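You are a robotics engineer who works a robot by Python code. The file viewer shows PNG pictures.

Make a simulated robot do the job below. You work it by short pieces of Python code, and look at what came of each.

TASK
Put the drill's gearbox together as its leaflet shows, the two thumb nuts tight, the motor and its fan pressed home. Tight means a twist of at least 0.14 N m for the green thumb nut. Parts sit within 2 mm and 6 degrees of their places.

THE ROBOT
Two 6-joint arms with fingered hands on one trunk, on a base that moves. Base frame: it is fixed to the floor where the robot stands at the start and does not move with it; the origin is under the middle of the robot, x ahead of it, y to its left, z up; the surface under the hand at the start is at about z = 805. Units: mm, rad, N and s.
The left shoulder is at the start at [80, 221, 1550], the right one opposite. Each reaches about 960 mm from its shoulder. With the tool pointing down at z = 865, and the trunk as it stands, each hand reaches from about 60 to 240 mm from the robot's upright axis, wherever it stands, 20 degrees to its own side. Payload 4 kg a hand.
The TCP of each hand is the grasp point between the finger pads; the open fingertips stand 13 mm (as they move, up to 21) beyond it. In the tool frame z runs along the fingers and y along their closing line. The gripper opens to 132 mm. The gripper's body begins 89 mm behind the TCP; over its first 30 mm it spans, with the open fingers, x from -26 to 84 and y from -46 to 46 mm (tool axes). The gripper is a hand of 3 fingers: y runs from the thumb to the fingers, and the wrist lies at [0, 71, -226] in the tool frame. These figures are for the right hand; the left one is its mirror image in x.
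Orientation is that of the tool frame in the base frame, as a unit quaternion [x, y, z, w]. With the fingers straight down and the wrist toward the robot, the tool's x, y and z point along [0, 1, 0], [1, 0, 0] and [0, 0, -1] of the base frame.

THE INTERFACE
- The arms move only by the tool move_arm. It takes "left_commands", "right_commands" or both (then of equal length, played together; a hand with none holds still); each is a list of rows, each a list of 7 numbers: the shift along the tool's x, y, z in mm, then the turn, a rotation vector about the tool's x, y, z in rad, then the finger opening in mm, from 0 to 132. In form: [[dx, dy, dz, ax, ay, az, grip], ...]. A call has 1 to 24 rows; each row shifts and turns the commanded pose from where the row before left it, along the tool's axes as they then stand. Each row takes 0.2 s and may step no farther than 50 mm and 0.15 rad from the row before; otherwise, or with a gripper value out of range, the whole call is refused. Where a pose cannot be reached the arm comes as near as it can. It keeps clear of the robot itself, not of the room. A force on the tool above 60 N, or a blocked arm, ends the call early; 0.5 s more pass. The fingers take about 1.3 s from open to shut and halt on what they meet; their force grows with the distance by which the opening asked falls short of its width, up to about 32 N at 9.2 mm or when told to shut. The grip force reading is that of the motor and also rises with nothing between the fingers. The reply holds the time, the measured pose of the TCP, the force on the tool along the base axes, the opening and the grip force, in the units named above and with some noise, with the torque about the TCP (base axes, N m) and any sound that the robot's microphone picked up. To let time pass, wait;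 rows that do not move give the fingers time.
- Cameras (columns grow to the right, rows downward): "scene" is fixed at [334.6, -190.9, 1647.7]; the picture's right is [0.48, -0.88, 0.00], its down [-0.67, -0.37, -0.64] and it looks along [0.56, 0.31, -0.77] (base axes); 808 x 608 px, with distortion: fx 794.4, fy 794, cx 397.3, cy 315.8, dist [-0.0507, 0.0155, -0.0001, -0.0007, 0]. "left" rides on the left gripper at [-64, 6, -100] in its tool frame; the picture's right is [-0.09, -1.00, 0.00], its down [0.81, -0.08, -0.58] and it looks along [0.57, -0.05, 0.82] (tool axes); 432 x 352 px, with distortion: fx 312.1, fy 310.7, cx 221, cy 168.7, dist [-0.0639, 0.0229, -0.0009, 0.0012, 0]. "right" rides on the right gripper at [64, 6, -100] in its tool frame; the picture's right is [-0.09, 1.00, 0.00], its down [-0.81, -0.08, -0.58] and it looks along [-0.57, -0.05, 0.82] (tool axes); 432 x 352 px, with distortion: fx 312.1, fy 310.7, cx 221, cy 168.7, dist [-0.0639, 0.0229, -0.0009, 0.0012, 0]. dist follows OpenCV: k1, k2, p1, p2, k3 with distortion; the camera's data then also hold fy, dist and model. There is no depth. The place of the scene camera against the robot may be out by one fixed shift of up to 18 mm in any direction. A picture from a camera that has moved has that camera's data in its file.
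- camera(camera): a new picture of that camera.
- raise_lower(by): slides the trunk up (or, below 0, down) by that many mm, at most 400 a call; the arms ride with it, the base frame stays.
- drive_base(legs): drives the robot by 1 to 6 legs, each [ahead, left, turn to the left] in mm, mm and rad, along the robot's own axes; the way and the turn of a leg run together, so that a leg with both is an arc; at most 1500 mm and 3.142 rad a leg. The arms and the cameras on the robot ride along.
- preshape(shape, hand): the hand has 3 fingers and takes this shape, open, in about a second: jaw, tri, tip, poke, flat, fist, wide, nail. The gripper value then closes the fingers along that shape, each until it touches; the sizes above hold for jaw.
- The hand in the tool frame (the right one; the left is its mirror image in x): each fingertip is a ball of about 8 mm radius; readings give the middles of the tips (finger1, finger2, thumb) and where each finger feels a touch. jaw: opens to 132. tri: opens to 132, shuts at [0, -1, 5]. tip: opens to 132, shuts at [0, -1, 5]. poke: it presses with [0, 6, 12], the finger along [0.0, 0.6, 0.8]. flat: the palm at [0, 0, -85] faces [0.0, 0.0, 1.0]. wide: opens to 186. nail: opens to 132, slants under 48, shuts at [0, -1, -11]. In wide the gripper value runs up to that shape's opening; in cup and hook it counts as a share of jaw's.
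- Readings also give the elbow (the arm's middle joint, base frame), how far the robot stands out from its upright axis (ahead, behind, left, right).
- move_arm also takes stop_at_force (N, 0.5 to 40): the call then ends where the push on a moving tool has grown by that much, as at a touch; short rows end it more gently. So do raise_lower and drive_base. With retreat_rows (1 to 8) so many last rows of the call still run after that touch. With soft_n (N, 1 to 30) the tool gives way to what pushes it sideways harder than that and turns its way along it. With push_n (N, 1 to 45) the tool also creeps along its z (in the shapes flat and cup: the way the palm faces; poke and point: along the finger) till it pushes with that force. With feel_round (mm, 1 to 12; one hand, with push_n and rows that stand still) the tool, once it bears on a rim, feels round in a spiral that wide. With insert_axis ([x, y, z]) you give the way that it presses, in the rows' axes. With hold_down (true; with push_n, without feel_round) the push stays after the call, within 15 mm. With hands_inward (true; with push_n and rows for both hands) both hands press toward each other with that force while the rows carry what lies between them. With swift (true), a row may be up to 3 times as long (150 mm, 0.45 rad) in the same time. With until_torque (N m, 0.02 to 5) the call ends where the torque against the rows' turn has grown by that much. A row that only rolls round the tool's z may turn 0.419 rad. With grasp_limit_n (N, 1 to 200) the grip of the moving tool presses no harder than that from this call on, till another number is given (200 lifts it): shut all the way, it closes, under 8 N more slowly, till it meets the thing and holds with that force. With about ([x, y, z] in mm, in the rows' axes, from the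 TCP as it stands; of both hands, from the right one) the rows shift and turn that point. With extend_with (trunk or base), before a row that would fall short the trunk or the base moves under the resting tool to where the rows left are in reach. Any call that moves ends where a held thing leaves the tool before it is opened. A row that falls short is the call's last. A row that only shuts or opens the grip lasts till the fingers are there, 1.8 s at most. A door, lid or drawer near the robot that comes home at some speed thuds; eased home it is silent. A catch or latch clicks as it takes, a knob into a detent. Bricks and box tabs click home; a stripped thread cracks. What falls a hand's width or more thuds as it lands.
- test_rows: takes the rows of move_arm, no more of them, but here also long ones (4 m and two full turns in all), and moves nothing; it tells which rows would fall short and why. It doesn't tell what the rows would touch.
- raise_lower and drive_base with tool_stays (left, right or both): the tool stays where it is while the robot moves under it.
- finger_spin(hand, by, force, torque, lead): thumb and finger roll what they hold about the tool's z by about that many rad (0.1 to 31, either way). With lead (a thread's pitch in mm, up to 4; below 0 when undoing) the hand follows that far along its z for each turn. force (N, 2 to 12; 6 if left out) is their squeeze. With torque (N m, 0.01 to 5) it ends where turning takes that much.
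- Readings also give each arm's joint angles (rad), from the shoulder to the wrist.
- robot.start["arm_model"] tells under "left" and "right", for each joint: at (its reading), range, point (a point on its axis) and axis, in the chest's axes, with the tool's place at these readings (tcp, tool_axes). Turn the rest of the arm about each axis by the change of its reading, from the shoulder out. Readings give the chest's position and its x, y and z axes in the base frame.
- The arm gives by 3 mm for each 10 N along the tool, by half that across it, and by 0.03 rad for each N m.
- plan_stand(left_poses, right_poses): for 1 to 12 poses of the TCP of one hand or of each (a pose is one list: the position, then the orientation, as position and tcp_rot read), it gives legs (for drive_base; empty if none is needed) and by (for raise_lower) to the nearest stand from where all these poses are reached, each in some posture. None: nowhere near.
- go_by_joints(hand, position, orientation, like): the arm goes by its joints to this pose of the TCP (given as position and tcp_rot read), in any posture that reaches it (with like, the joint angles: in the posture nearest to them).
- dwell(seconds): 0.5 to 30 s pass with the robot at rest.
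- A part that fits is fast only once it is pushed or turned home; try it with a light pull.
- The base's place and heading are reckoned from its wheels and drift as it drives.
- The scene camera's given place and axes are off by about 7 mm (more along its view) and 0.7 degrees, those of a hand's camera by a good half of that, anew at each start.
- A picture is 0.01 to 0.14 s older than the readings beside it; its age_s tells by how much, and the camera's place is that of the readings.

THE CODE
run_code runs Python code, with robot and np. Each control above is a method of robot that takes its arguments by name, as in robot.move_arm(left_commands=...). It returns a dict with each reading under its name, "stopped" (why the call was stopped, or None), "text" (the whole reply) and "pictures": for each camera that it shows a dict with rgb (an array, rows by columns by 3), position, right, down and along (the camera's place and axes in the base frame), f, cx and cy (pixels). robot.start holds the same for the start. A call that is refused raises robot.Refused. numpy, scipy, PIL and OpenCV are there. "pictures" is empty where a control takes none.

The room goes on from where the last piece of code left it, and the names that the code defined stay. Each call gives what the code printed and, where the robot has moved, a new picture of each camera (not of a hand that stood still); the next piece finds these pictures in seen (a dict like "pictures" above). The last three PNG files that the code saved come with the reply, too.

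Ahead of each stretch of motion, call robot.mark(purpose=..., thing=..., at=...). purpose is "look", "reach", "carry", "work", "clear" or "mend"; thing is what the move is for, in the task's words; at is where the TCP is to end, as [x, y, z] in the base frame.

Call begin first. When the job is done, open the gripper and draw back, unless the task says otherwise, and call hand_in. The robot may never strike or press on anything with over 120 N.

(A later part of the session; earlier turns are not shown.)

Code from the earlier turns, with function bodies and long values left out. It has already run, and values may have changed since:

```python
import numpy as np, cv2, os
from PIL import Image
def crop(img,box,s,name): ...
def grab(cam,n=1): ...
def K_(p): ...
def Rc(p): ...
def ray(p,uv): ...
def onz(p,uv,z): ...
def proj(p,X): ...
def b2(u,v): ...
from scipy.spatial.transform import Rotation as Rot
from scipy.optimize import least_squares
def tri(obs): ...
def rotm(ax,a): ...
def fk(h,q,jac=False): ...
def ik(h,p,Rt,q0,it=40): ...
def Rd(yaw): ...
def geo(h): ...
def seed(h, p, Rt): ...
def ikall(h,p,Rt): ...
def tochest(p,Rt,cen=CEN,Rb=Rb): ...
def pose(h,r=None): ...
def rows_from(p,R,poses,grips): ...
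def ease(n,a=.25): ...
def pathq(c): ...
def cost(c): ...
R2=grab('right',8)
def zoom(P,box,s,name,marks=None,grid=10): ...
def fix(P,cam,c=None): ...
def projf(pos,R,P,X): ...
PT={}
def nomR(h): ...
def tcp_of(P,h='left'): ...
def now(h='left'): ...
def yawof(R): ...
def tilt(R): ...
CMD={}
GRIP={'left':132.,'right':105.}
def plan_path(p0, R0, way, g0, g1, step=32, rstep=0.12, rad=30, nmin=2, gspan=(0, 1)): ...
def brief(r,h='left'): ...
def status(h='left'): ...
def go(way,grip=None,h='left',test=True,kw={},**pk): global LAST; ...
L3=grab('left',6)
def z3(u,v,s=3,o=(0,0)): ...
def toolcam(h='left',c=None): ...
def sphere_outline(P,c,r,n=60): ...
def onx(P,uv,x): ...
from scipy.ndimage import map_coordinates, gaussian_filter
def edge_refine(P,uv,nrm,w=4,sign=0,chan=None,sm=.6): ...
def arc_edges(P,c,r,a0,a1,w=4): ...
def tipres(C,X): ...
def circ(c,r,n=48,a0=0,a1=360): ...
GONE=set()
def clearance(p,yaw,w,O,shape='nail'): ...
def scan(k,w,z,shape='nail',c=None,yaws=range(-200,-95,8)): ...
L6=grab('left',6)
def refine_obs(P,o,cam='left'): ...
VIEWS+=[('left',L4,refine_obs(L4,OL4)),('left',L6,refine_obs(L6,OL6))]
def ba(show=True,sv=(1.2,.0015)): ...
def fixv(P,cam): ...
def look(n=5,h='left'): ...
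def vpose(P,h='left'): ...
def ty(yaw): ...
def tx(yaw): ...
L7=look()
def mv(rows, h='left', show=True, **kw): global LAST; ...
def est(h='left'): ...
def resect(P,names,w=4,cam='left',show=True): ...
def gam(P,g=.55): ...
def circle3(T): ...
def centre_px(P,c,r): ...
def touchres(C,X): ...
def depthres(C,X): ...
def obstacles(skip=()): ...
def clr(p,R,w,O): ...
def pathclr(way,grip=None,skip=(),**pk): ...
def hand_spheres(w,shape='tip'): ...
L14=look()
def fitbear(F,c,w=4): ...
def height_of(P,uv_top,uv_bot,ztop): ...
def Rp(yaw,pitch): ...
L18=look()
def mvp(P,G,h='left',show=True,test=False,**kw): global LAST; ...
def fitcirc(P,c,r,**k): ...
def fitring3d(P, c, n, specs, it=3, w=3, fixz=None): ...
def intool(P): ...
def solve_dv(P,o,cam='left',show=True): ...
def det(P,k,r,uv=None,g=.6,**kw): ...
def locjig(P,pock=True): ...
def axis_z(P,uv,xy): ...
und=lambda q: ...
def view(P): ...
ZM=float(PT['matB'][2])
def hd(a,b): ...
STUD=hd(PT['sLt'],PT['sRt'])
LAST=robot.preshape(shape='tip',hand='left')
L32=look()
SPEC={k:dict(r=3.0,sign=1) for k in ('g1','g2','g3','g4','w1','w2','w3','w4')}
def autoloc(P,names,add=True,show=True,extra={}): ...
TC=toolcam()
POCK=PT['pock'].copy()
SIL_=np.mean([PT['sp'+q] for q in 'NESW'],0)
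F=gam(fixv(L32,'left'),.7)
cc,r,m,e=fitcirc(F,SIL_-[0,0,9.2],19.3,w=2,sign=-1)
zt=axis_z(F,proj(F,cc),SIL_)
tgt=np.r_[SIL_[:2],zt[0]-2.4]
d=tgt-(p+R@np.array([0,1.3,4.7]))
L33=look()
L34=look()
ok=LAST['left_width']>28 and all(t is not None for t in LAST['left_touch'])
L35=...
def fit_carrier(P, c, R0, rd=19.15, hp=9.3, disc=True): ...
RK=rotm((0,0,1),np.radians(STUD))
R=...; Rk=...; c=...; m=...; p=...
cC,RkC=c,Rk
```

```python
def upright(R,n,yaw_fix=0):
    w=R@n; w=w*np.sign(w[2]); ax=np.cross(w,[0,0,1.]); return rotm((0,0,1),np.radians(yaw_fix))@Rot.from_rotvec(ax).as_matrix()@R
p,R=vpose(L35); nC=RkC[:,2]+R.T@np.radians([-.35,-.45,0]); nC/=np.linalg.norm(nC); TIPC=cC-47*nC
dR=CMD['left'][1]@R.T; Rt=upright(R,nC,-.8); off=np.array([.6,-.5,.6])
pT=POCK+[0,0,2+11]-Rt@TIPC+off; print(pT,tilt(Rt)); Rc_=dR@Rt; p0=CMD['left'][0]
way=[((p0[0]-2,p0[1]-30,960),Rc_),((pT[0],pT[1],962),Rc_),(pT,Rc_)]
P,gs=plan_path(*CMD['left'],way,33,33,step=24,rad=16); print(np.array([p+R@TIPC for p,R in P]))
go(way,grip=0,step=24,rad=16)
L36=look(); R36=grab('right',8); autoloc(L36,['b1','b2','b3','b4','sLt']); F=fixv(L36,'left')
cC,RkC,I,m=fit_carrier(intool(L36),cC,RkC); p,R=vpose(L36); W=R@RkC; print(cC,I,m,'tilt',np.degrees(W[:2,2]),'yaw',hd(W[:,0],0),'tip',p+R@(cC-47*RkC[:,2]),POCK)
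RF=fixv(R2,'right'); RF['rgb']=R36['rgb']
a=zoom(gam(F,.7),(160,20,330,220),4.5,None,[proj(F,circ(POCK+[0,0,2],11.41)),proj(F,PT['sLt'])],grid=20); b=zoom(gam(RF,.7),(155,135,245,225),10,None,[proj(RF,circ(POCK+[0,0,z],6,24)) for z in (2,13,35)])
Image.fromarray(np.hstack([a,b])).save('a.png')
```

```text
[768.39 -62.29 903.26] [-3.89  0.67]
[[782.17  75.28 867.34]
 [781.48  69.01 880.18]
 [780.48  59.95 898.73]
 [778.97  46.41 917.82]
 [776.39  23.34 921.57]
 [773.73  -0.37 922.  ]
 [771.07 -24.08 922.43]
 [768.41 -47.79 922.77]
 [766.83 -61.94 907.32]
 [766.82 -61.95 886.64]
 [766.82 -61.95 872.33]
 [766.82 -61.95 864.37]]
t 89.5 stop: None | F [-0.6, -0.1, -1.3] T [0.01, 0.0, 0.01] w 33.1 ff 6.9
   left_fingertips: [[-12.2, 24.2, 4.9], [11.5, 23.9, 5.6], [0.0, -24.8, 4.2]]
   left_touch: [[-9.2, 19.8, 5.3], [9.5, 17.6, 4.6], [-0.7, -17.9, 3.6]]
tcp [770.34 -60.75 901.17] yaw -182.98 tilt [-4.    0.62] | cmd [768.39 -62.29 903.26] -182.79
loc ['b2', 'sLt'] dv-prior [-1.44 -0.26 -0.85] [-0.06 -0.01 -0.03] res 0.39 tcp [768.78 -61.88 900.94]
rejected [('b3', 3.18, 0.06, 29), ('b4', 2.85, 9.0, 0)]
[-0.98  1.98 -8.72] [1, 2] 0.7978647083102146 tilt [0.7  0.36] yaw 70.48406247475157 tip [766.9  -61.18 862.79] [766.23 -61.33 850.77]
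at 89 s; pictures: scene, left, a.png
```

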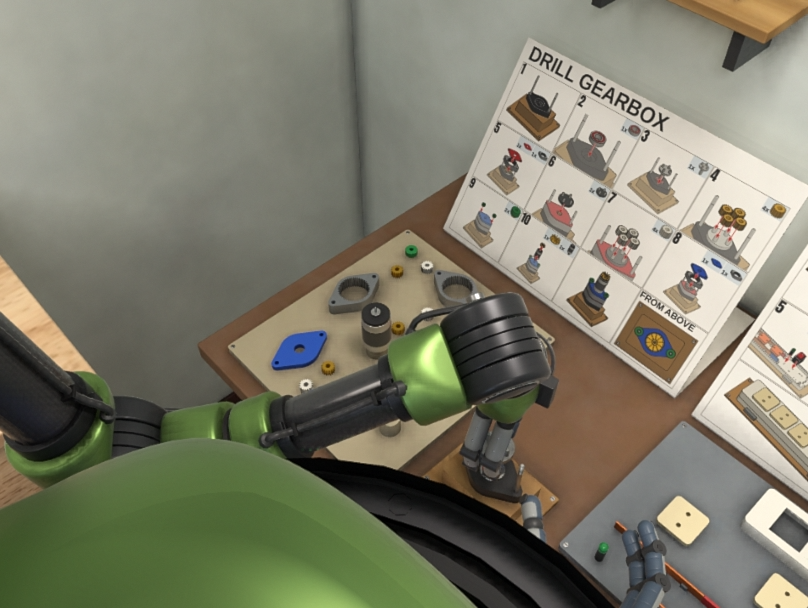

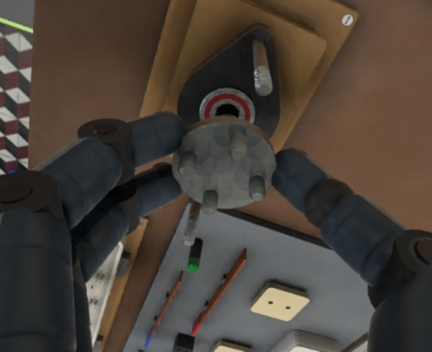

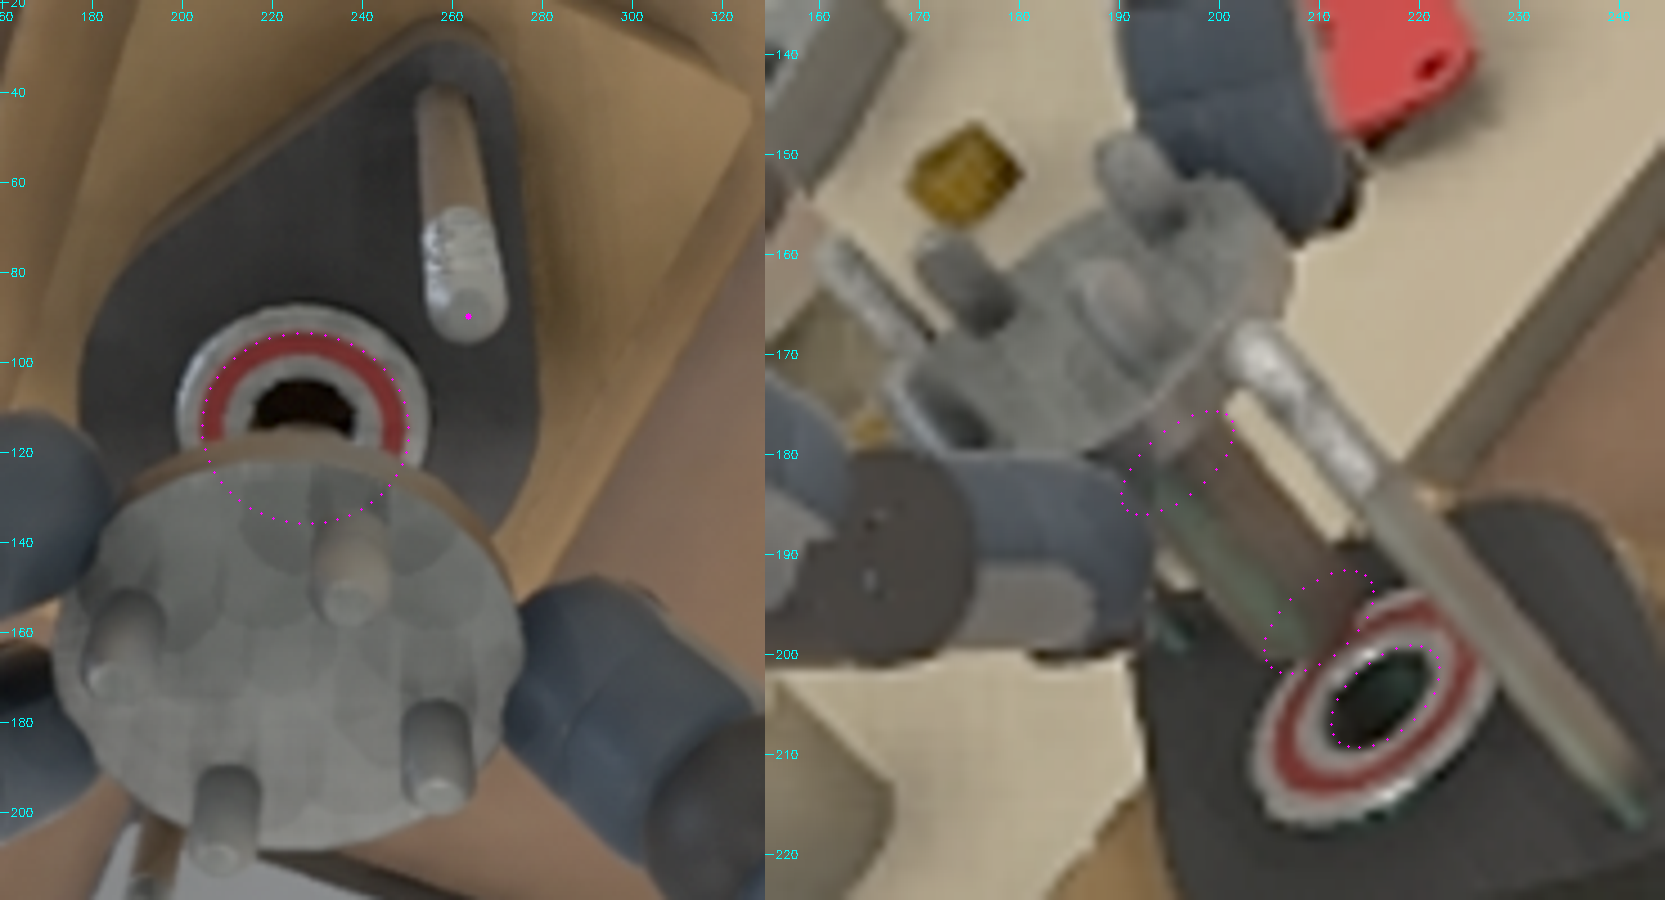

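```python
c,r,m,e=fitcirc(F,POCK+[0,0,1.9],11.41,w=3,sign=-1,chan=[1,-1,0],fixr=True); print(c,len(e),p+R@TIPC)
d=c-(p+R@TIPC); print(d)
mv([((d[0]*.6,d[1]*.6,-3),0),((d[0]*.4,d[1]*.4,-3),0),((0,0,-2),0),((0,0,-1.5),0),((0,0,-1.5),0),((0,0,-1.5),0),((0,0,-2),0),((0,0,-3),0),((0,0,-4),0),((0,0,-4),0),((0,0,-4),0),((0,0,-3),0),((0,0,-1.5),0)],stop_at_force=4)
L37=look(); R37=grab('right',6)
Image.fromarray(np.hstack([zoom(gam(L37,.7),(150,60,330,240),5,None),zoom(gam(R37,.7),(165,150,255,240),10,None)])).save('a.png')
```

```text
[765.96 -61.17 852.67] 28 [767.15 -61.5  862.05]
[-1.19  0.32 -9.38]
t 92.5 stop: None | F [2.0, 0.5, -0.8] T [-0.02, -0.03, 0.01] w 32.8 ff 7.5
   left_fingertips: [[-12.2, 24.2, 4.9], [11.7, 22.8, 5.0], [0.0, -24.8, 4.2]]
   left_touch: [[-8.7, 18.0, 3.7], [8.6, 18.2, 5.0], [-0.7, -17.8, 3.9]]
   est [767.5  -61.49 869.51] moved [ -2.72   0.13 -32.28] cmd [767.2  -61.96 869.26] yaw -183.01
at 93 s; pictures: scene, left, a.png
```

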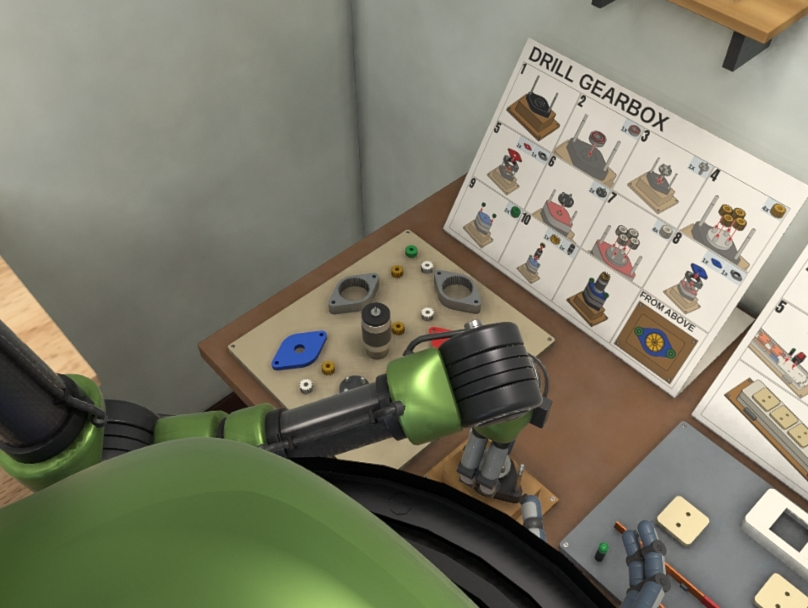

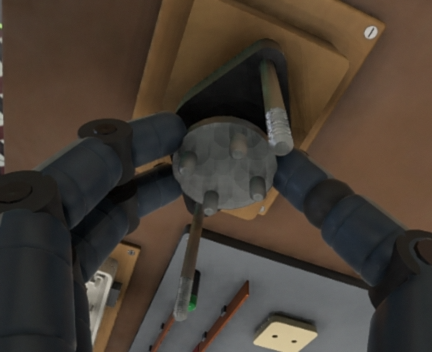

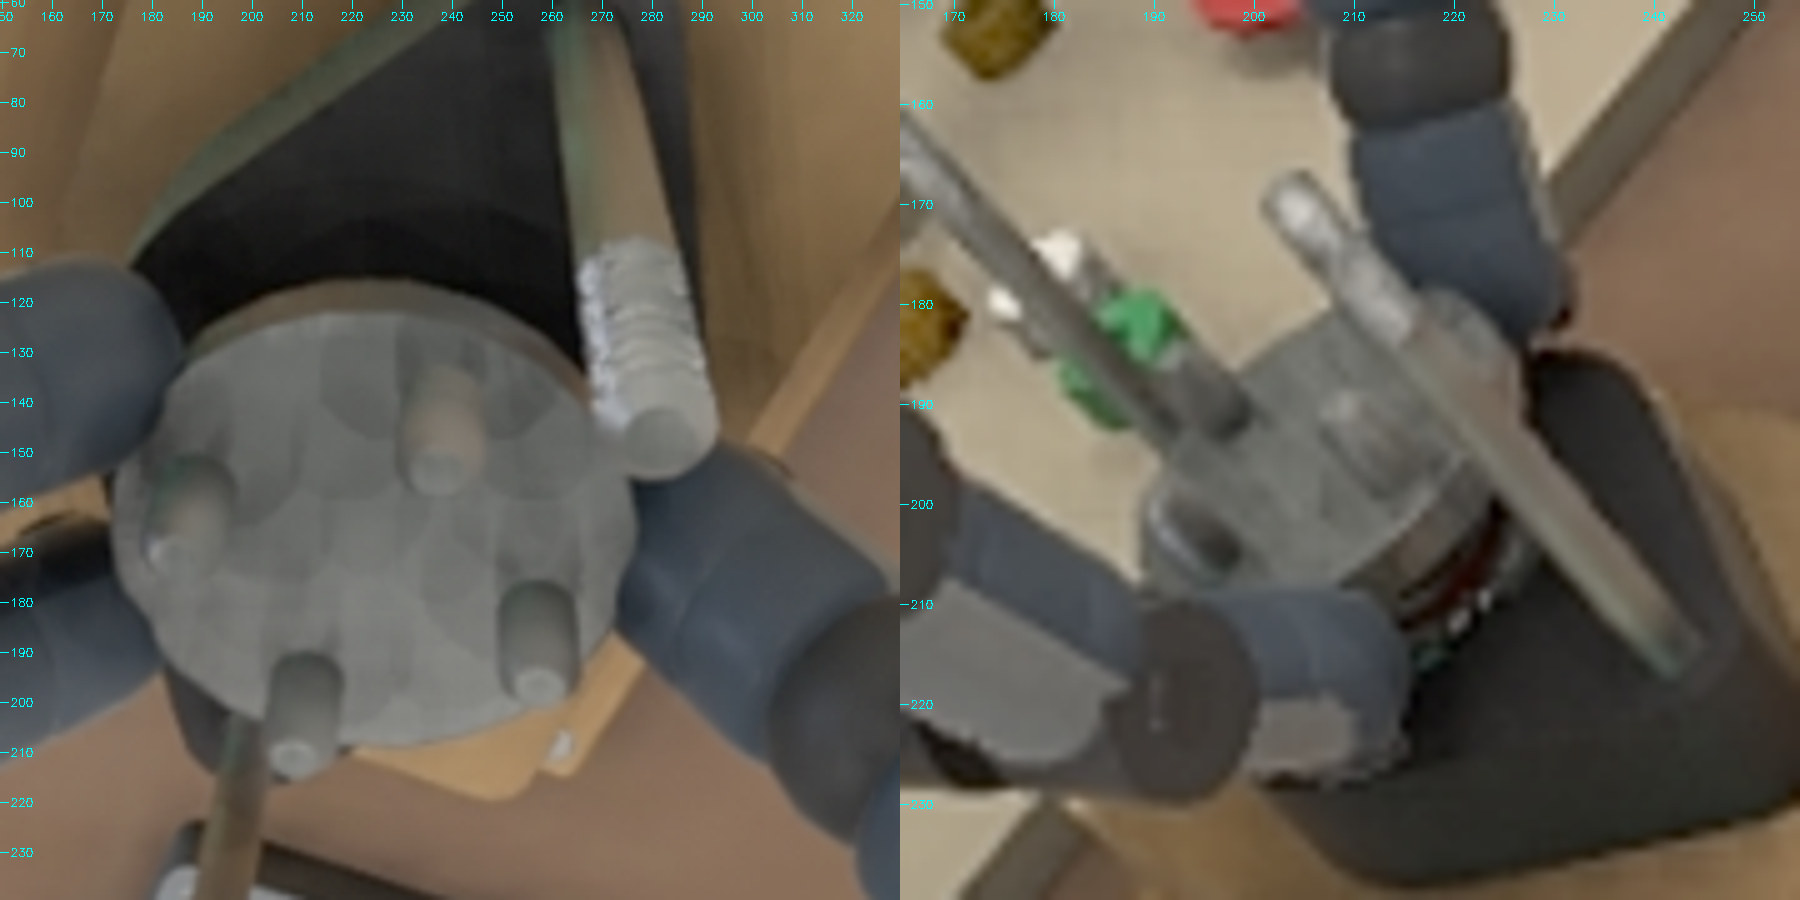

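```python
mv([((.4,0,-2),0),((0,0,0),0),((0,0,0),41)],show=True)
robot.mark(purpose='clear',thing='silver carrier',at=[767,-61,900])
mv([((0,0,4),41),((0,0,10),41),((0,0,12),41),((0,0,6),41)])
L38=look(); R38=grab('right',6); autoloc(L38,['b1','b2','b3','b4','sLt']); F=fixv(L38,'left')
c,Rk,I,m=fit_carrier(F,POCK+[0,0,2+4.3+9.3],RK); print(c,I,m,'tilt',np.degrees(Rk[:2,2]),'yaw',hd(Rk[:,0],0),axis_z(F,proj(F,c),POCK))
Image.fromarray(np.hstack([zoom(gam(L38,.7),(150,40,330,220),5,None,[proj(F,c+13.53*s*Rk[:,i]) for s in (1,-1) for i in (0,1)]),zoom(gam(R38,.7),(165,150,255,240),10,None)])).save('a.png')
```

```text
t 93.9 stop: None | F [-0.3, -0.5, -0.8] T [-0.01, 0.0, -0.01] w 39.6 ff 0.1
   left_mean force: [0.46, 0.07, 0.09]
   left_fingertips: [[-12.2, 28.3, 4.7], [12.4, 28.4, 4.5], [0.0, -29.4, 4.0]]
   est [766.42 -61.54 866.25] moved [-1.08 -0.05 -3.26] cmd [767.6  -61.96 867.26] yaw -182.99
t 95.3 stop: None | F [-0.1, 0.0, 0.2] T [0.04, -0.02, -0.01] w 40.0 ff 0.1
   left_fingertips: [[-12.2, 28.3, 4.7], [12.4, 28.4, 4.5], [0.0, -29.4, 4.0]]
   est [767.55 -62.09 897.21] moved [ 1.13 -0.54 30.96] cmd [767.6  -61.96 899.26] yaw -183.00
loc ['b2', 'sLt'] dv-prior [-0.74  0.24 -0.66] [-0.03 -0.02 -0.02] res 0.25 tcp [766.81 -61.85 896.55]
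rejected [('b3', 2.48, 0.18, 45), ('b4', 3.61, 0.24, 42)]
[765.08 -60.28 867.63] [0, 1, 2, 3] 0.741734008764098 tilt [-1.17  0.61] yaw 74.43892202023267 (np.float64(865.7294154772615), np.float64(1.20162175145795))
at 95 s; pictures: scene, left, a.png
```

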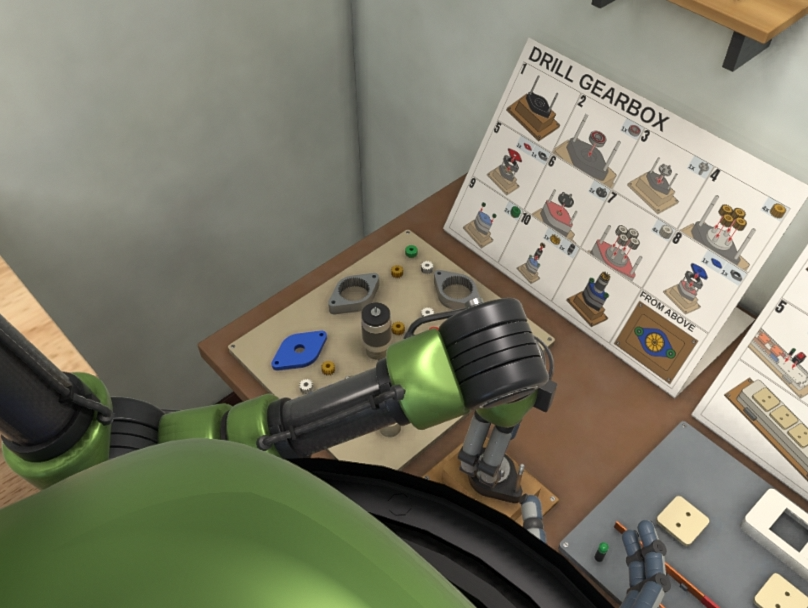

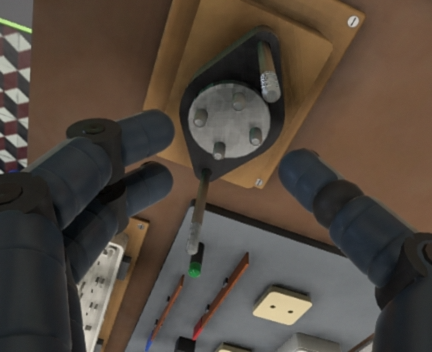

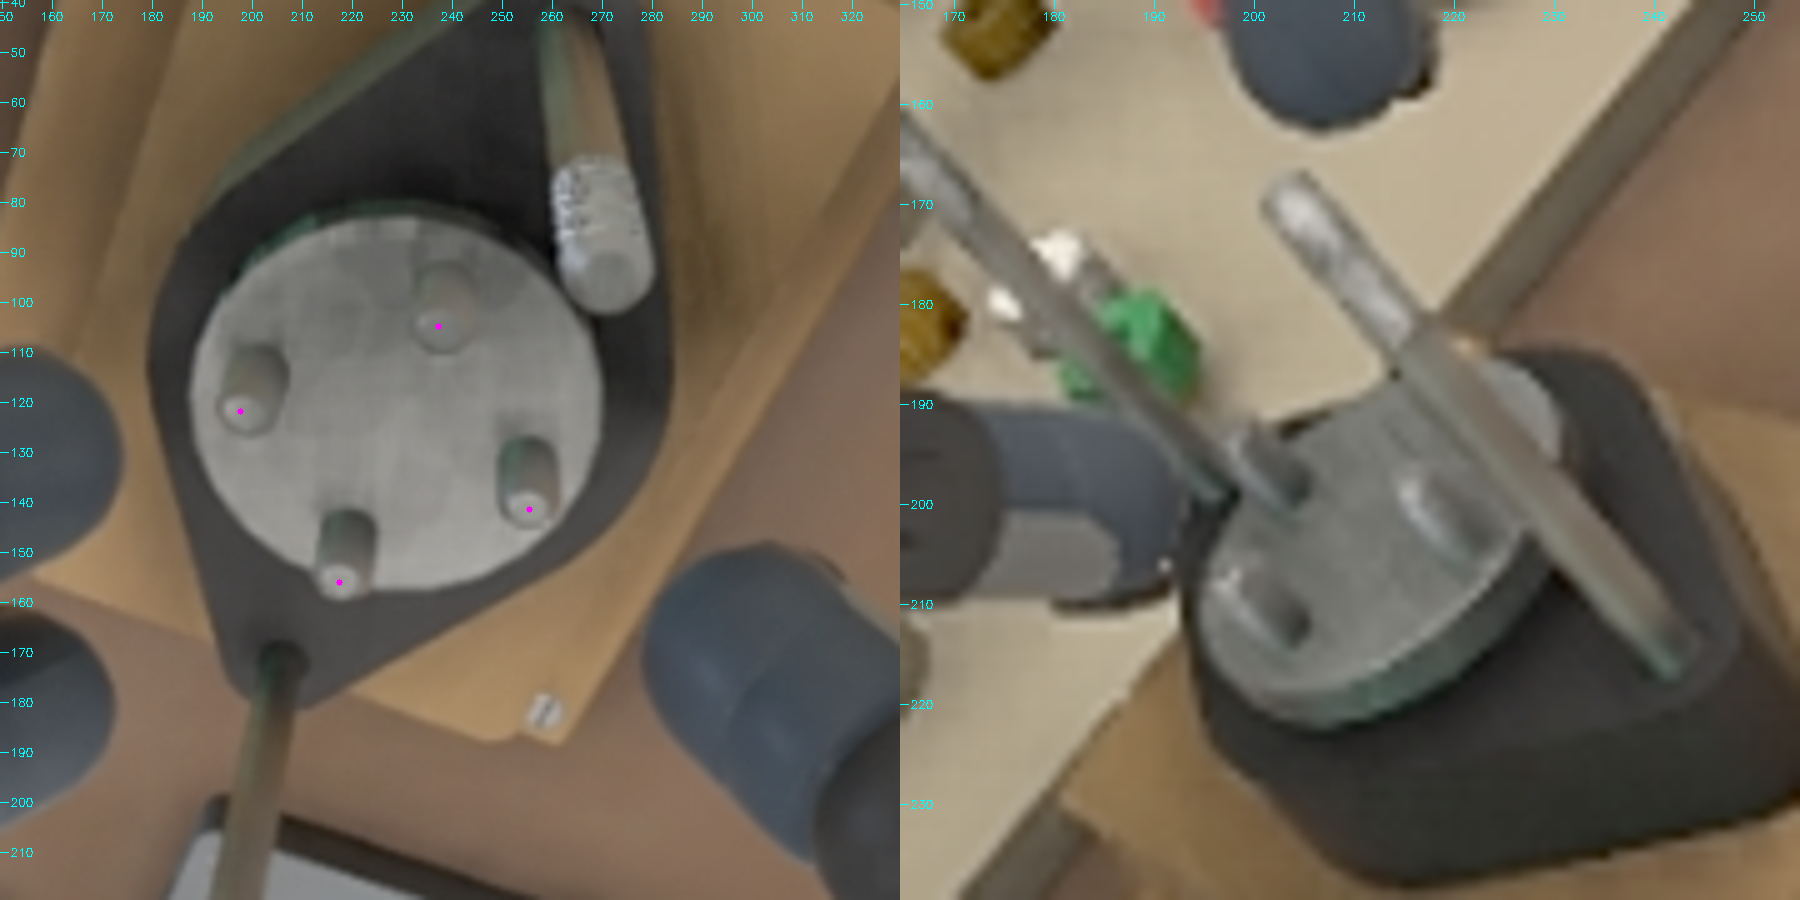

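```python
def rightcam(n=6,P=None,show=False):
    P=P or grab('right',n); g=lambda Q:cv2.GaussianBlur(cv2.cvtColor(Q['rgb'],cv2.COLOR_RGB2GRAY).astype(np.float32),(0,0),.8)
    a,b=g(R2),g(P); sh=[]
    for (u0,v0,u1,v1) in ((240,280,275,315),(296,198,330,228),(228,248,262,282),(275,192,300,228)):
        Wm=np.float32([[1,0,u0],[0,1,v0]])
        try: cc,Wm=cv2.findTransformECC(a[v0:v1,u0:u1],b,Wm,cv2.MOTION_TRANSLATION,(3,60,1e-5),None,1); sh.append((Wm[0,2]-u0,Wm[1,2]-v0))
        except Exception: pass
    s=np.median(sh,0); Q=fixv(R2,'right'); Q['rgb']=P['rgb']; Q['cx']=Q['cx']+s[0]; Q['cy']=Q['cy']+s[1]
    if show: print(np.round(sh,2).tolist())
    return Q
RF=rightcam(P=R38,show=True); G=gam(RF,.7)
cc,r,m,e=fitcirc(G,POCK+[0,0,6.2],19.2,w=2,sign=-1,fixr=True,a0=140,a1=290,thr=2); print('disc top',cc,m,len(e),axis_z(G,proj(G,cc),POCK))
F=gam(fixv(L38,'left'),.7); c2,r,m,e2=fitcirc(F,POCK+[0,0,6.2],19.2,w=3,sign=-1); print(c2,r,m,axis_z(F,proj(F,c2),POCK))
print('stereo',tri([(G,proj(G,cc)),(F,proj(F,c2))]))
zoom(G,(185,175,250,235),15,'a.png',[proj(G,circ(POCK+[0,0,z],19.25,72)) for z in (1.9,6.2)]+[proj(G,circ(POCK,25.3,72))]);
```

```text
[[-0.8799999952316284, 0.18000000715255737], [-0.8199999928474426, 0.07000000029802322], [-0.9200000166893005, 0.5600000023841858], [-0.8399999737739563, 0.029999999329447746]]
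disc top [765.43 -60.27 856.97] 0.16315760370822474 44 (np.float64(857.2354498002699), np.float64(1.2718254539915703))
[765.33 -61.06 856.97] 19.40053470335969 0.06770610503968655 (np.float64(856.4979961179228), np.float64(0.9104800467940336))
stereo (array([765.22, -60.79, 857.37]), [np.float64(0.1386157110945171), np.float64(0.13861571109446774)])
at 95 s; pictures: a.png
```

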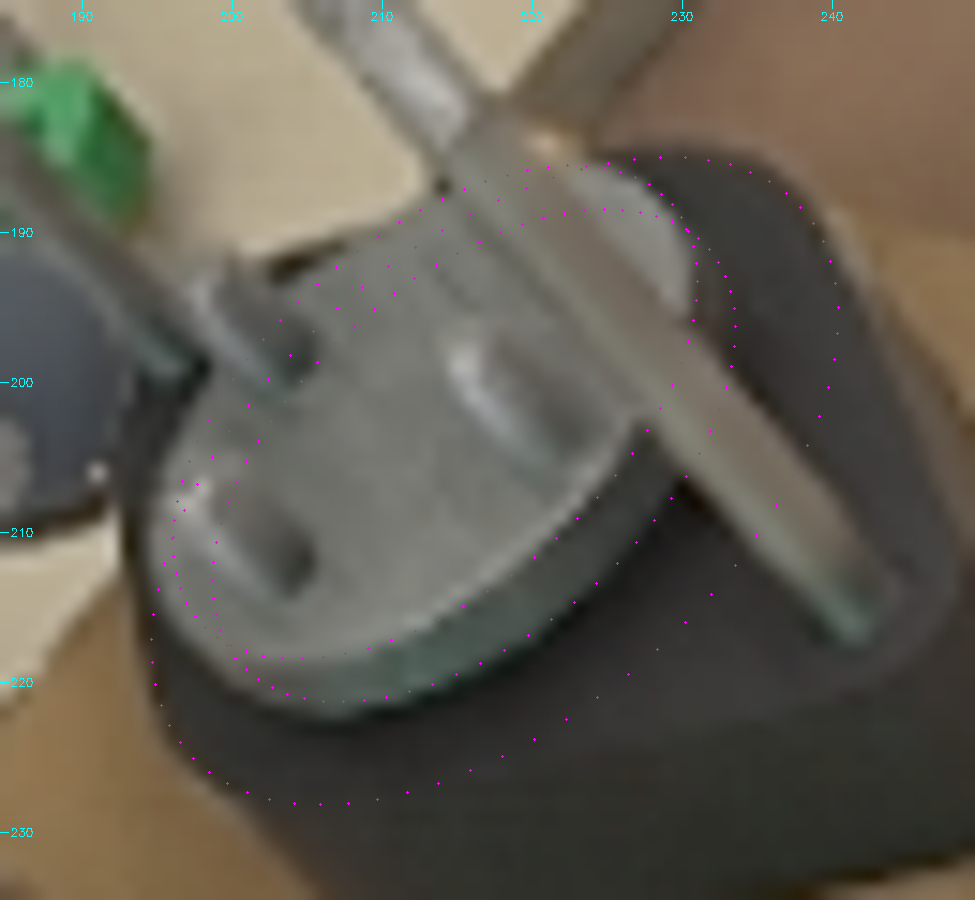

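```python
def teeth(P,c,r,nr=(10,60),mask=None):
    t=np.linspace(0,2*np.pi,720,endpoint=False); uv=proj(P,np.array(c)+r*np.c_[np.cos(t),np.sin(t),0*t]); g=P['rgb'].astype(float)@[.5,.4,.1]
    v=map_coordinates(g,[uv[:,1],uv[:,0]],order=1,mode='nearest'); w=((uv[:,0]>0)&(uv[:,0]<431)&(uv[:,1]>0)&(uv[:,1]<351)).astype(float)
    if mask is not None: w*=mask(np.degrees(t))
    from scipy.ndimage import gaussian_filter1d
    v=(v-gaussian_filter1d(v,12,mode='wrap'))*w; ns=np.arange(*nr); A=np.array([(v*np.exp(1j*n*t)).sum()/w.sum()*2 for n in ns]); i=np.argmax(abs(A))
    return int(ns[i]),round(float(np.degrees(np.angle(A[i]))/ns[i]),2),round(float(abs(A[i])),1)
for nm,P_,a,b in (('A',L3,'rAN','rAF'),('A',L7,'rAN','rAF'),('A',L14,'rAN','rAF'),('B',L7,'rBR','rBL'),('B',L6,'rBR','rBL')):
    F=fixv(P_,'left'); c=(PT[a]+PT[b])/2; h_=hd(PT[b],PT[a]); vd=hd(c,F['position'])
    mask=lambda t:np.cos(np.radians(t-vd))>0
    res_=[teeth(F,c,r,(40,60),mask) for r in (20.8,21.3,21.8,22.3)]; print(nm,round(h_,2),res_,'tooth rel axis',[round((x[1]-h_+3.75)%7.5-3.75,2) for x in res_])
for k,P_ in (('g4',L32),('w4',L32),('g3',L18),('w3',L18),('g2',L7),('g1',L7)):
    F=fixv(P_,'left'); vd=hd(PT[k],F['position']); mask=lambda t:np.cos(np.radians(t-vd))<0
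    print(k,PT[k],[teeth(F,PT[k],r,(12,26),mask) for r in (7,7.5,8,8.5,9)])
GONE.add('silver')
_ob=obstacles
def obstacles(skip=()): return [(k,c,9 if k[0] in 'gw' and len(k)==2 else 19.4 if k in('dark','silver') else r,z) for k,c,r,z in _ob(skip)]
for k in ('g4','g3','g2','g1'):
    O=obstacles((k,)); print(k,[(y,)+clr(np.r_[(PT[k]-2.7*ty(y))[:2],ZM+14.5],Rp(y,-2),20,O) for y in range(-196,-95,8)])
```

```text
A -20.41 [(48, -1.52, 12.6), (48, -1.55, 18.4), (48, -1.57, 18.4), (48, -1.59, 13.0)] tooth rel axis [np.float64(-3.61), np.float64(-3.64), np.float64(-3.66), np.float64(-3.68)]
A -20.41 [(47, -1.5, 19.5), (48, -1.61, 27.9), (48, -1.6, 24.2), (48, -1.57, 13.0)] tooth rel axis [np.float64(-3.59), np.float64(-3.7), np.float64(-3.69), np.float64(-3.66)]
A -20.41 [(47, -0.38, 23.4), (48, -1.68, 33.0), (48, -1.6, 28.5), (48, -1.48, 14.3)] tooth rel axis [np.float64(-2.47), np.float64(3.73), np.float64(-3.69), np.float64(-3.57)]
B 71.22 [(48, -0.09, 12.6), (48, -0.15, 17.2), (48, -0.16, 16.4), (48, -0.15, 11.1)] tooth rel axis [np.float64(3.69), np.float64(3.63), np.float64(3.62), np.float64(3.63)]
B 71.22 [(48, 0.03, 9.6), (48, 0.04, 13.1), (48, 0.04, 13.5), (48, -0.0, 9.8)] tooth rel axis [np.float64(-3.69), np.float64(-3.68), np.float64(-3.68), np.float64(-3.72)]
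g4 [849.31 114.08 818.86] [(18, -8.69, 7.3), (18, -8.49, 26.5), (18, -8.47, 37.3), (18, -8.48, 33.7), (18, -8.51, 14.9)]
w4 [851.25  80.71 818.85] [(18, -7.11, 9.1), (18, -7.09, 26.4), (18, -7.04, 38.1), (18, -7.04, 34.5), (18, -7.13, 16.1)]
g3 [820.56 191.86 818.84] [(18, -8.87, 10.2), (18, -8.91, 36.2), (18, -8.93, 54.1), (18, -8.96, 50.3), (18, -9.0, 23.9)]
w3 [782.55 200.96 818.84] [(18, -3.14, 6.9), (18, -3.36, 27.6), (18, -3.34, 40.7), (18, -3.25, 36.9), (18, -3.19, 16.5)]
g2 [921.5  143.91 818.85] [(18, -3.81, 8.0), (18, -4.03, 34.1), (18, -4.1, 49.5), (18, -3.99, 44.7), (18, -4.0, 18.6)]
g1 [1012.43  195.49  818.86] [(18, -8.59, 4.3), (18, -8.75, 13.5), (18, -8.66, 19.6), (18, -8.54, 17.4), (18, -8.56, 8.0)]
g4 [(-196, -3.7, 'dark'), (-188, -4.4, 'dark'), (-180, -4.0, 'dark'), (-172, -2.5, 'dark'), (-164, -0.5, 'motor'), (-156, -6.1, 'motor'), (-148, -12.4, 'motor'), (-140, -18.7, 'motor'), (-132, -24.7, 'motor'), (-124, -24.6, 'motor'), (-116, -18.5, 'motor'), (-108, -12.2, 'motor'), (-100, -6.0, 'motor')]
g3 [(-196, -4.4, 'motor'), (-188, 3.4, 'motor'), (-180, 2.9, 'w3'), (-172, 1.7, 'w3'), (-164, 1.2, 'w3'), (-156, 0.8, 'dark'), (-148, -1.9, 'dark'), (-140, -3.5, 'dark'), (-132, -4.1, 'dark'), (-124, -3.5, 'dark'), (-116, -3.7, 'blue'), (-108, -4.7, 'blue'), (-100, -5.2, 'blue')]
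g2 [(-196, -22.0, 'motor'), (-188, -18.3, 'motor'), (-180, -24.4, 'motor'), (-172, -28.0, 'motor'), (-164, -22.0, 'motor'), (-156, -15.9, 'motor'), (-148, -10.2, 'motor'), (-140, -5.5, 'motor'), (-132, -1.4, 'motor'), (-124, 2.0, 'motor'), (-116, 4.7, 'motor'), (-108, 7.3, 'motor'), (-100, 9.3, 'red')]
g1 [(-196, -0.5, 'ringA'), (-188, -1.9, 'ringA'), (-180, -2.4, 'ringA'), (-172, -1.7, 'ringA'), (-164, 0.3, 'ringA'), (-156, 3.1, 'ringA'), (-148, 6.2, 'ringA'), (-140, 9.1, 'ringA'), (-132, 11.5, 'ringA'), (-124, 13.1, 'w1'), (-116, 10.9, 'w1'), (-108, 8.6, 'w1'), (-100, 6.8, 'w1')]
at 95 s; pictures: none, as the robot has not moved
```

```python
def hand_spheres(w,shape='tip'):
    S=[]
    for x,sg,r in ((-12,1,7.8),(12,1,7.8),(0,-1,8.7)):
        y0=w/2+8.5; k=np.clip((w-30)/100,0,1)
        ch=[(y0,5,r),(y0+(14 if sg>0 else 10)*(1-k),-14-6*k,r+1.6),((53 if sg>0 else 50)+(w-30)*.24,-45,11.5),(32,-92,12)]
        for a,b in zip(ch[:-1],ch[1:]):
            for t in np.linspace(0,1,7): v=np.array(a)*(1-t)+np.array(b)*t; S.append((x,sg*v[0],v[1],v[2]))
    S+=[(-66,8,-100,24),(-45,3,-110,12)]+[(x,y,-109,20) for x in (-8,8) for y in (-26,0,26)]
    return np.array(S)
def obstacles(skip=()):
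    O=[(k,c,9 if k[0] in 'gw' and len(k)==2 else 19.4 if k in('dark','silver') else r,825.2 if k=='dark' else z) for k,c,r,z in _ob(skip)]
    if 'dark' not in GONE and 'dark' not in skip: O+=[('darkpin',PT['dp'+q][:2],2.5,834.2) for q in 'NESW']
    return O
def fly(way,grip,skip=(),minclr=1.,**pk):
    way=[(w[0],Rd(w[1]) if np.ndim(w[1])==0 else w[1]) for w in way]; kw=pk.pop('kw',{})
    g0=GRIP['left'] if GRIP['left']>0 else LAST['left_width']; g1=grip if grip>0 else LAST['left_width']
    P,gs=plan_path(*CMD['left'],way,g0,g1,**pk); O=obstacles(skip); cl=[clr(p,R,g,O) for (p,R),g in zip(P,gs)]; print('rows',len(P),'min clearance',min(cl))
    if min(cl)[0]<minclr: print(cl); raise RuntimeError('too close')
    return go(way,grip=grip,kw=kw,**pk)
PG=np.array([0,2.7,5.])   # where a gear's top centre sits in the tool when gripped
def to_gear(k,yaw,via=(),zup=22,name='gold gear',w=20,ztr=934):
    R=Rp(yaw,-2); pT=PT[k]-R@PG; p0,R0_=CMD['left']
    robot.mark(purpose='reach',thing=name,at=[float(x) for x in pT])
    way=[(np.r_[p0[:2],ztr],R0_),(np.r_[p0[0]+(pT[0]-p0[0])*.25,max(p0[1]+45,p0[1]+(pT[1]-p0[1])*.25),ztr],Rp(yawof(R0_)*.8+yaw*.2,-2))]+list(via)+[(np.r_[pT[:2],905],R),(pT+[0,0,zup],R)]
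    if p0[2]>ztr-8: way=way[1:]
    fly(way,w,skip=(k,),step=30,rad=22,gspan=(.12,.6),kw=dict(grasp_limit_n=200))
to_gear('g3',-178)
L39=look(); autoloc(L39,['g3','w3','blueF','blueN','dpN','dpE','dpW','dpS','g4','w4','g2']); F=fixv(L39,'left')
zoom(gam(L39,.7),(60,20,400,280),4,'a.png',[proj(F,PT[k]) for k in PT],grid=20);
```

```text
rows 15 min clearance (13.8, 'motor')
t 98.8 stop: None | F [0.2, 0.1, 0.3] T [-0.03, -0.02, -0.01] w 19.8 ff 0.1
   left_fingertips: [[-12.1, 18.2, 4.7], [12.3, 17.8, 5.4], [0.1, -19.1, 3.8]]
tcp [824.87 192.83 847.16] yaw -178.26 tilt [-2.1  -0.16] | cmd [823.43 191.96 845.75] -178.00
loc ['g3', 'w3', 'blueF', 'dpN', 'dpE', 'dpS', 'g4', 'w4'] dv-prior [-1.25 -0.01 -0.45] [ 0.01  0.01 -0.01] res 0.17 tcp [823.64 192.25 846.18]
rejected [('dpW', 1.6, 9.0, 0), ('g2', 3.74, 0.12, 18)]
at 99 s; pictures: scene, left, a.png
```

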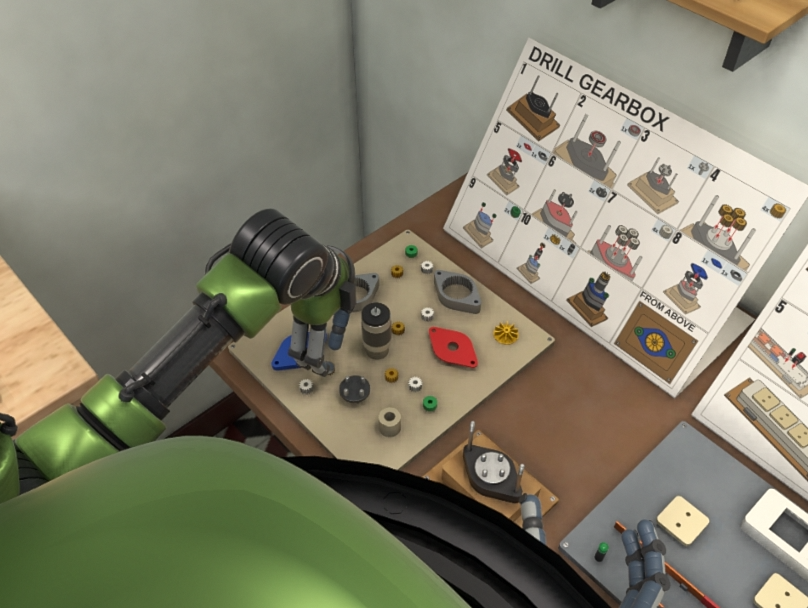

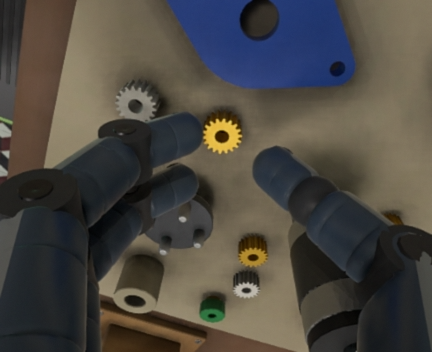

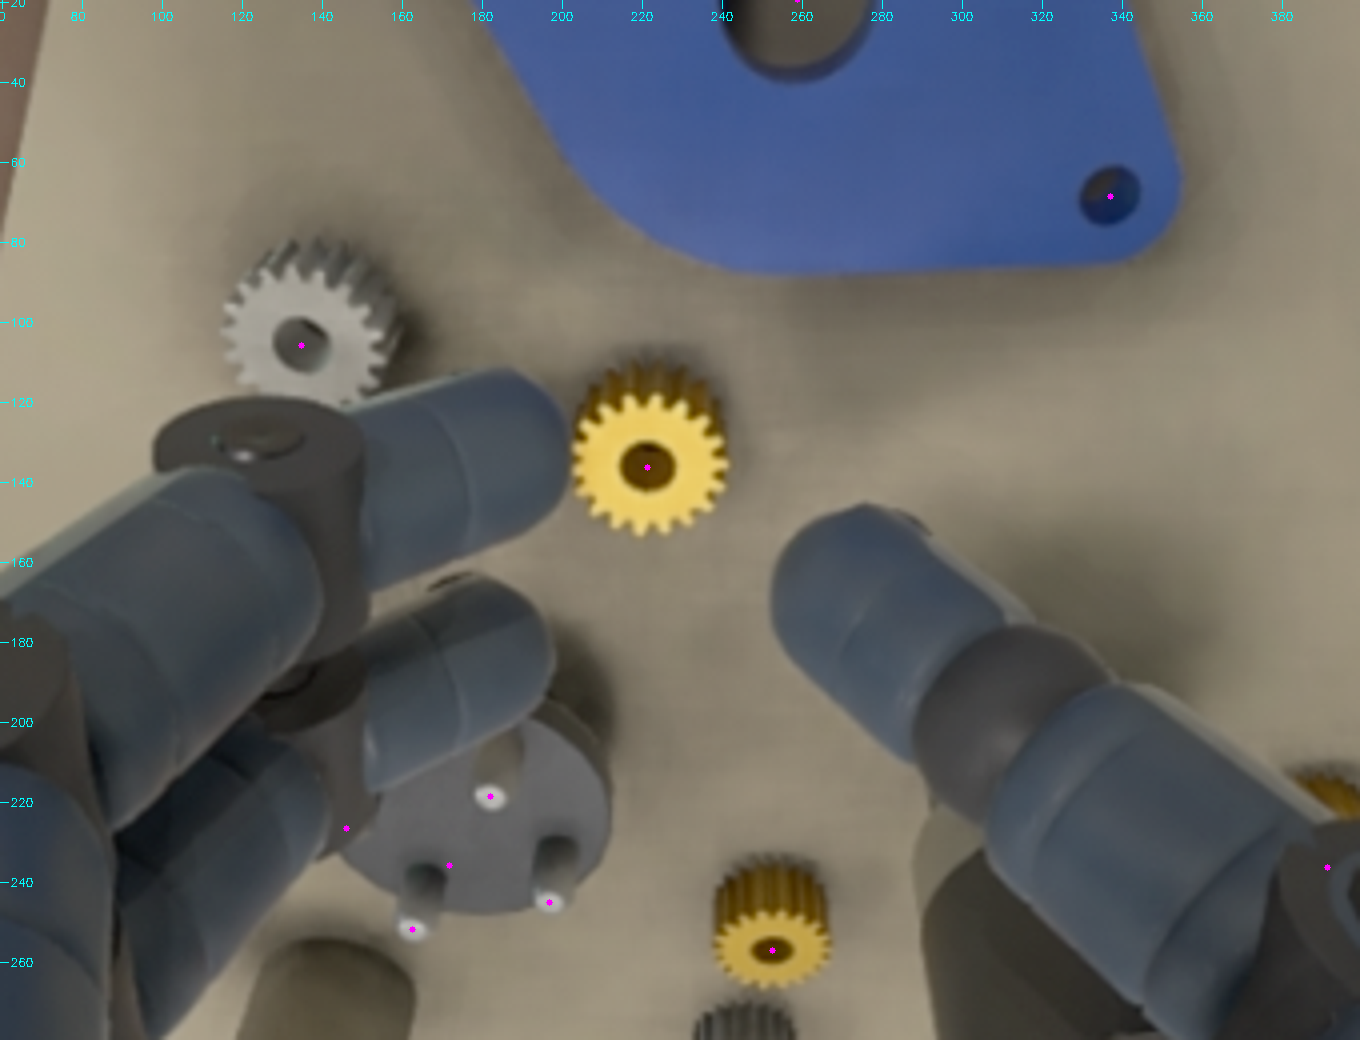

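```python
def gear_in_tool(P,c0=None):
    T=gam(intool(P),.7); c0=PG if c0 is None else c0
    best=None
    for dx in (0,-1.5,1.5):
        for dy in (0,-1.5,1.5):
            c,r,m,e=fitcirc(T,c0+[dx,dy,0],3.03,w=4,sign=1,thr=2,it=3); sc=m+abs(r-3.03)*.3+(48-len(e))*.004
            if best is None or sc<best[0]: best=(sc,c,r,m,len(e))
    return best[1:]
def grab_gear(k,L,w=20,lim=5,lift=(4,8,8)):
    p,R=vpose(L); d=PT[k]-(p+R@PG); print('to go',d); dz=d[2]+2.2
    mv([((d[0]*.6,d[1]*.6,dz*.25),w),((d[0]*.4,d[1]*.4,dz*.4),w),((0,0,dz*.25),w),((0,0,dz*.1),w)],show=False)
    mv([((0,0,-.5),w),((0,0,0),w),((0,0,0),w)],push_n=2)
    mv([((0,0,0),0),((0,0,0),0)],push_n=2,grasp_limit_n=lim)
    A=look(4); return A
LA=grab_gear('g3',L39); autoloc(LA,['w3','blueF','blueN','dpN','dpE','dpW','dpS','g4','w4','g2'],add=False); p,R=vpose(LA)
zt=(R.T@(PT['g3']-p))[2]; g=gear_in_tool(LA,np.array([0,2.7,zt])); print(zt,g)
zoom(gam(LA,.7),(150,100,310,230),7,'a.png',[proj(TC,circ(g[0],3.03,24))]);
```

```text
to go [ -0.2   -0.3  -22.43]
t 100.9 stop: None | F [0.1, -0.4, 2.4] T [-0.04, -0.07, -0.03] w 20.2 ff 0.1
   left_mean force: [-0.12, 0.29, 2.02]
   left_fingertips: [[-12.1, 18.2, 4.7], [12.3, 17.8, 5.4], [0.1, -19.1, 3.8]]
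   left_touch: [-, -, [-1.2, -20.4, 13.1]]
   est [824.04 192.43 825.88] moved [-0.09  0.13 -0.21] cmd [824.04 192.43 825.88] yaw -178.21
t 102.5 stop: None | F [-0.2, -0.9, 1.2] T [0.0, 0.05, 0.0] w 6.7 ff 4.9
   left_mean force: [-0.16, -0.12, 1.01]
   left_fingertips: [[-12.2, 9.1, 5.5], [12.1, 10.9, 6.3], [0.3, -12.2, 3.1]]
   left_touch: [[-6.0, 6.3, 5.6], [6.8, 7.2, 6.3], [-0.5, -6.0, 4.4]]
   est [824.66 191.83 824.92] moved [ 0.63 -0.6  -0.96] cmd [824.66 191.83 824.92] yaw -178.24
loc ['w3', 'blueF', 'dpN', 'dpE', 'dpS', 'g4', 'w4'] dv-prior [-1.57  0.27 -0.57] [ 0.02 -0.02 -0.02] res 0.35 tcp [823.09 192.1  824.35]
rejected [('dpW', 1.21, 0.12, 48), ('g2', 3.0, 9.0, 0)]
5.59153735242355 (array([0.44, 2.07, 5.59]), np.float64(3.145575505360647), 0.03227912127260302, 48)
at 103 s; pictures: scene, left, a.png
```

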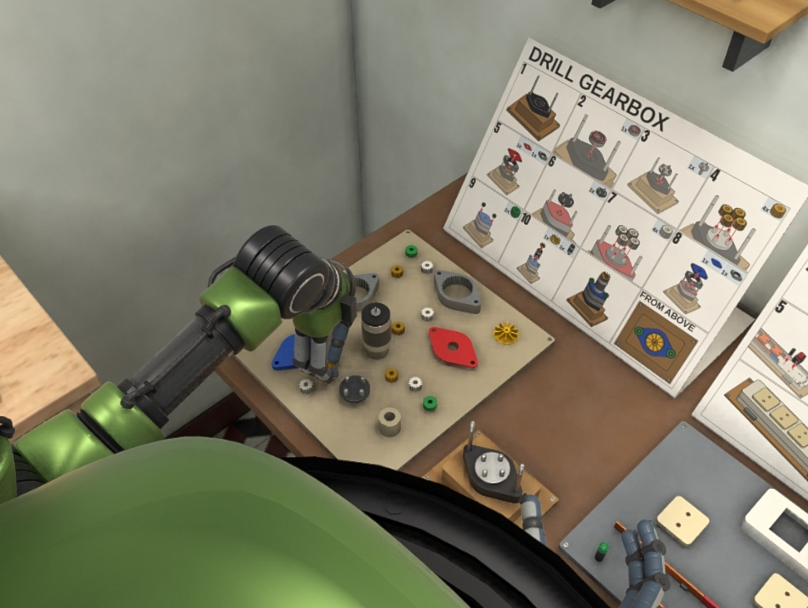

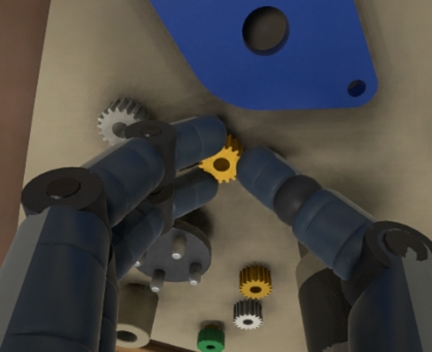

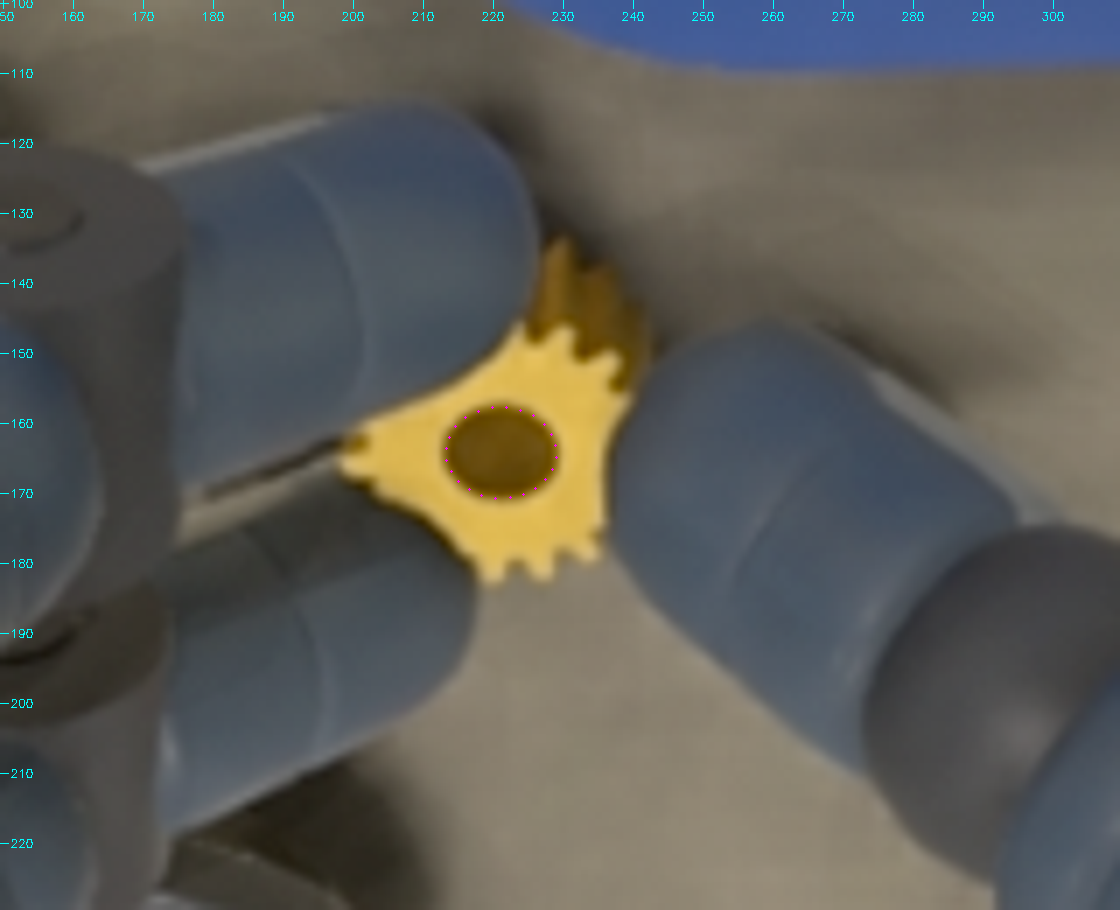

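```python
robot.mark(purpose='carry',thing='gold gear',at=[755,-57,880])
mv([((0,0,4),0),((0,0,8),0),((0,0,10),0),((0,0,8),0)])
LB=look(4); g2_=gear_in_tool(LB,g[0]); print(g2_)
Image.fromarray(np.hstack([zoom(gam(LA,.7),(180,115,270,205),8,None),zoom(gam(LB,.7),(180,115,270,205),8,None)])).save('a.png')
```

```text
t 103.8 stop: None | F [0.0, -1.0, -0.9] T [0.05, -0.01, 0.02] w 6.6 ff 5.2
   left_fingertips: [[-12.2, 9.1, 5.5], [12.1, 10.9, 6.3], [0.3, -14.5, 2.8]]
   left_touch: [[-6.1, 5.2, 7.0], [6.3, 5.7, 5.2], [-0.9, -5.6, 5.7]]
   est [823.78 193.43 854.36] moved [-0.88  1.6  29.44] cmd [824.66 191.83 854.92] yaw -178.12
(array([0.26, 1.89, 5.59]), np.float64(3.1029533067274673), 0.03464282830044052, 48)
at 104 s; pictures: scene, left, a.png
```

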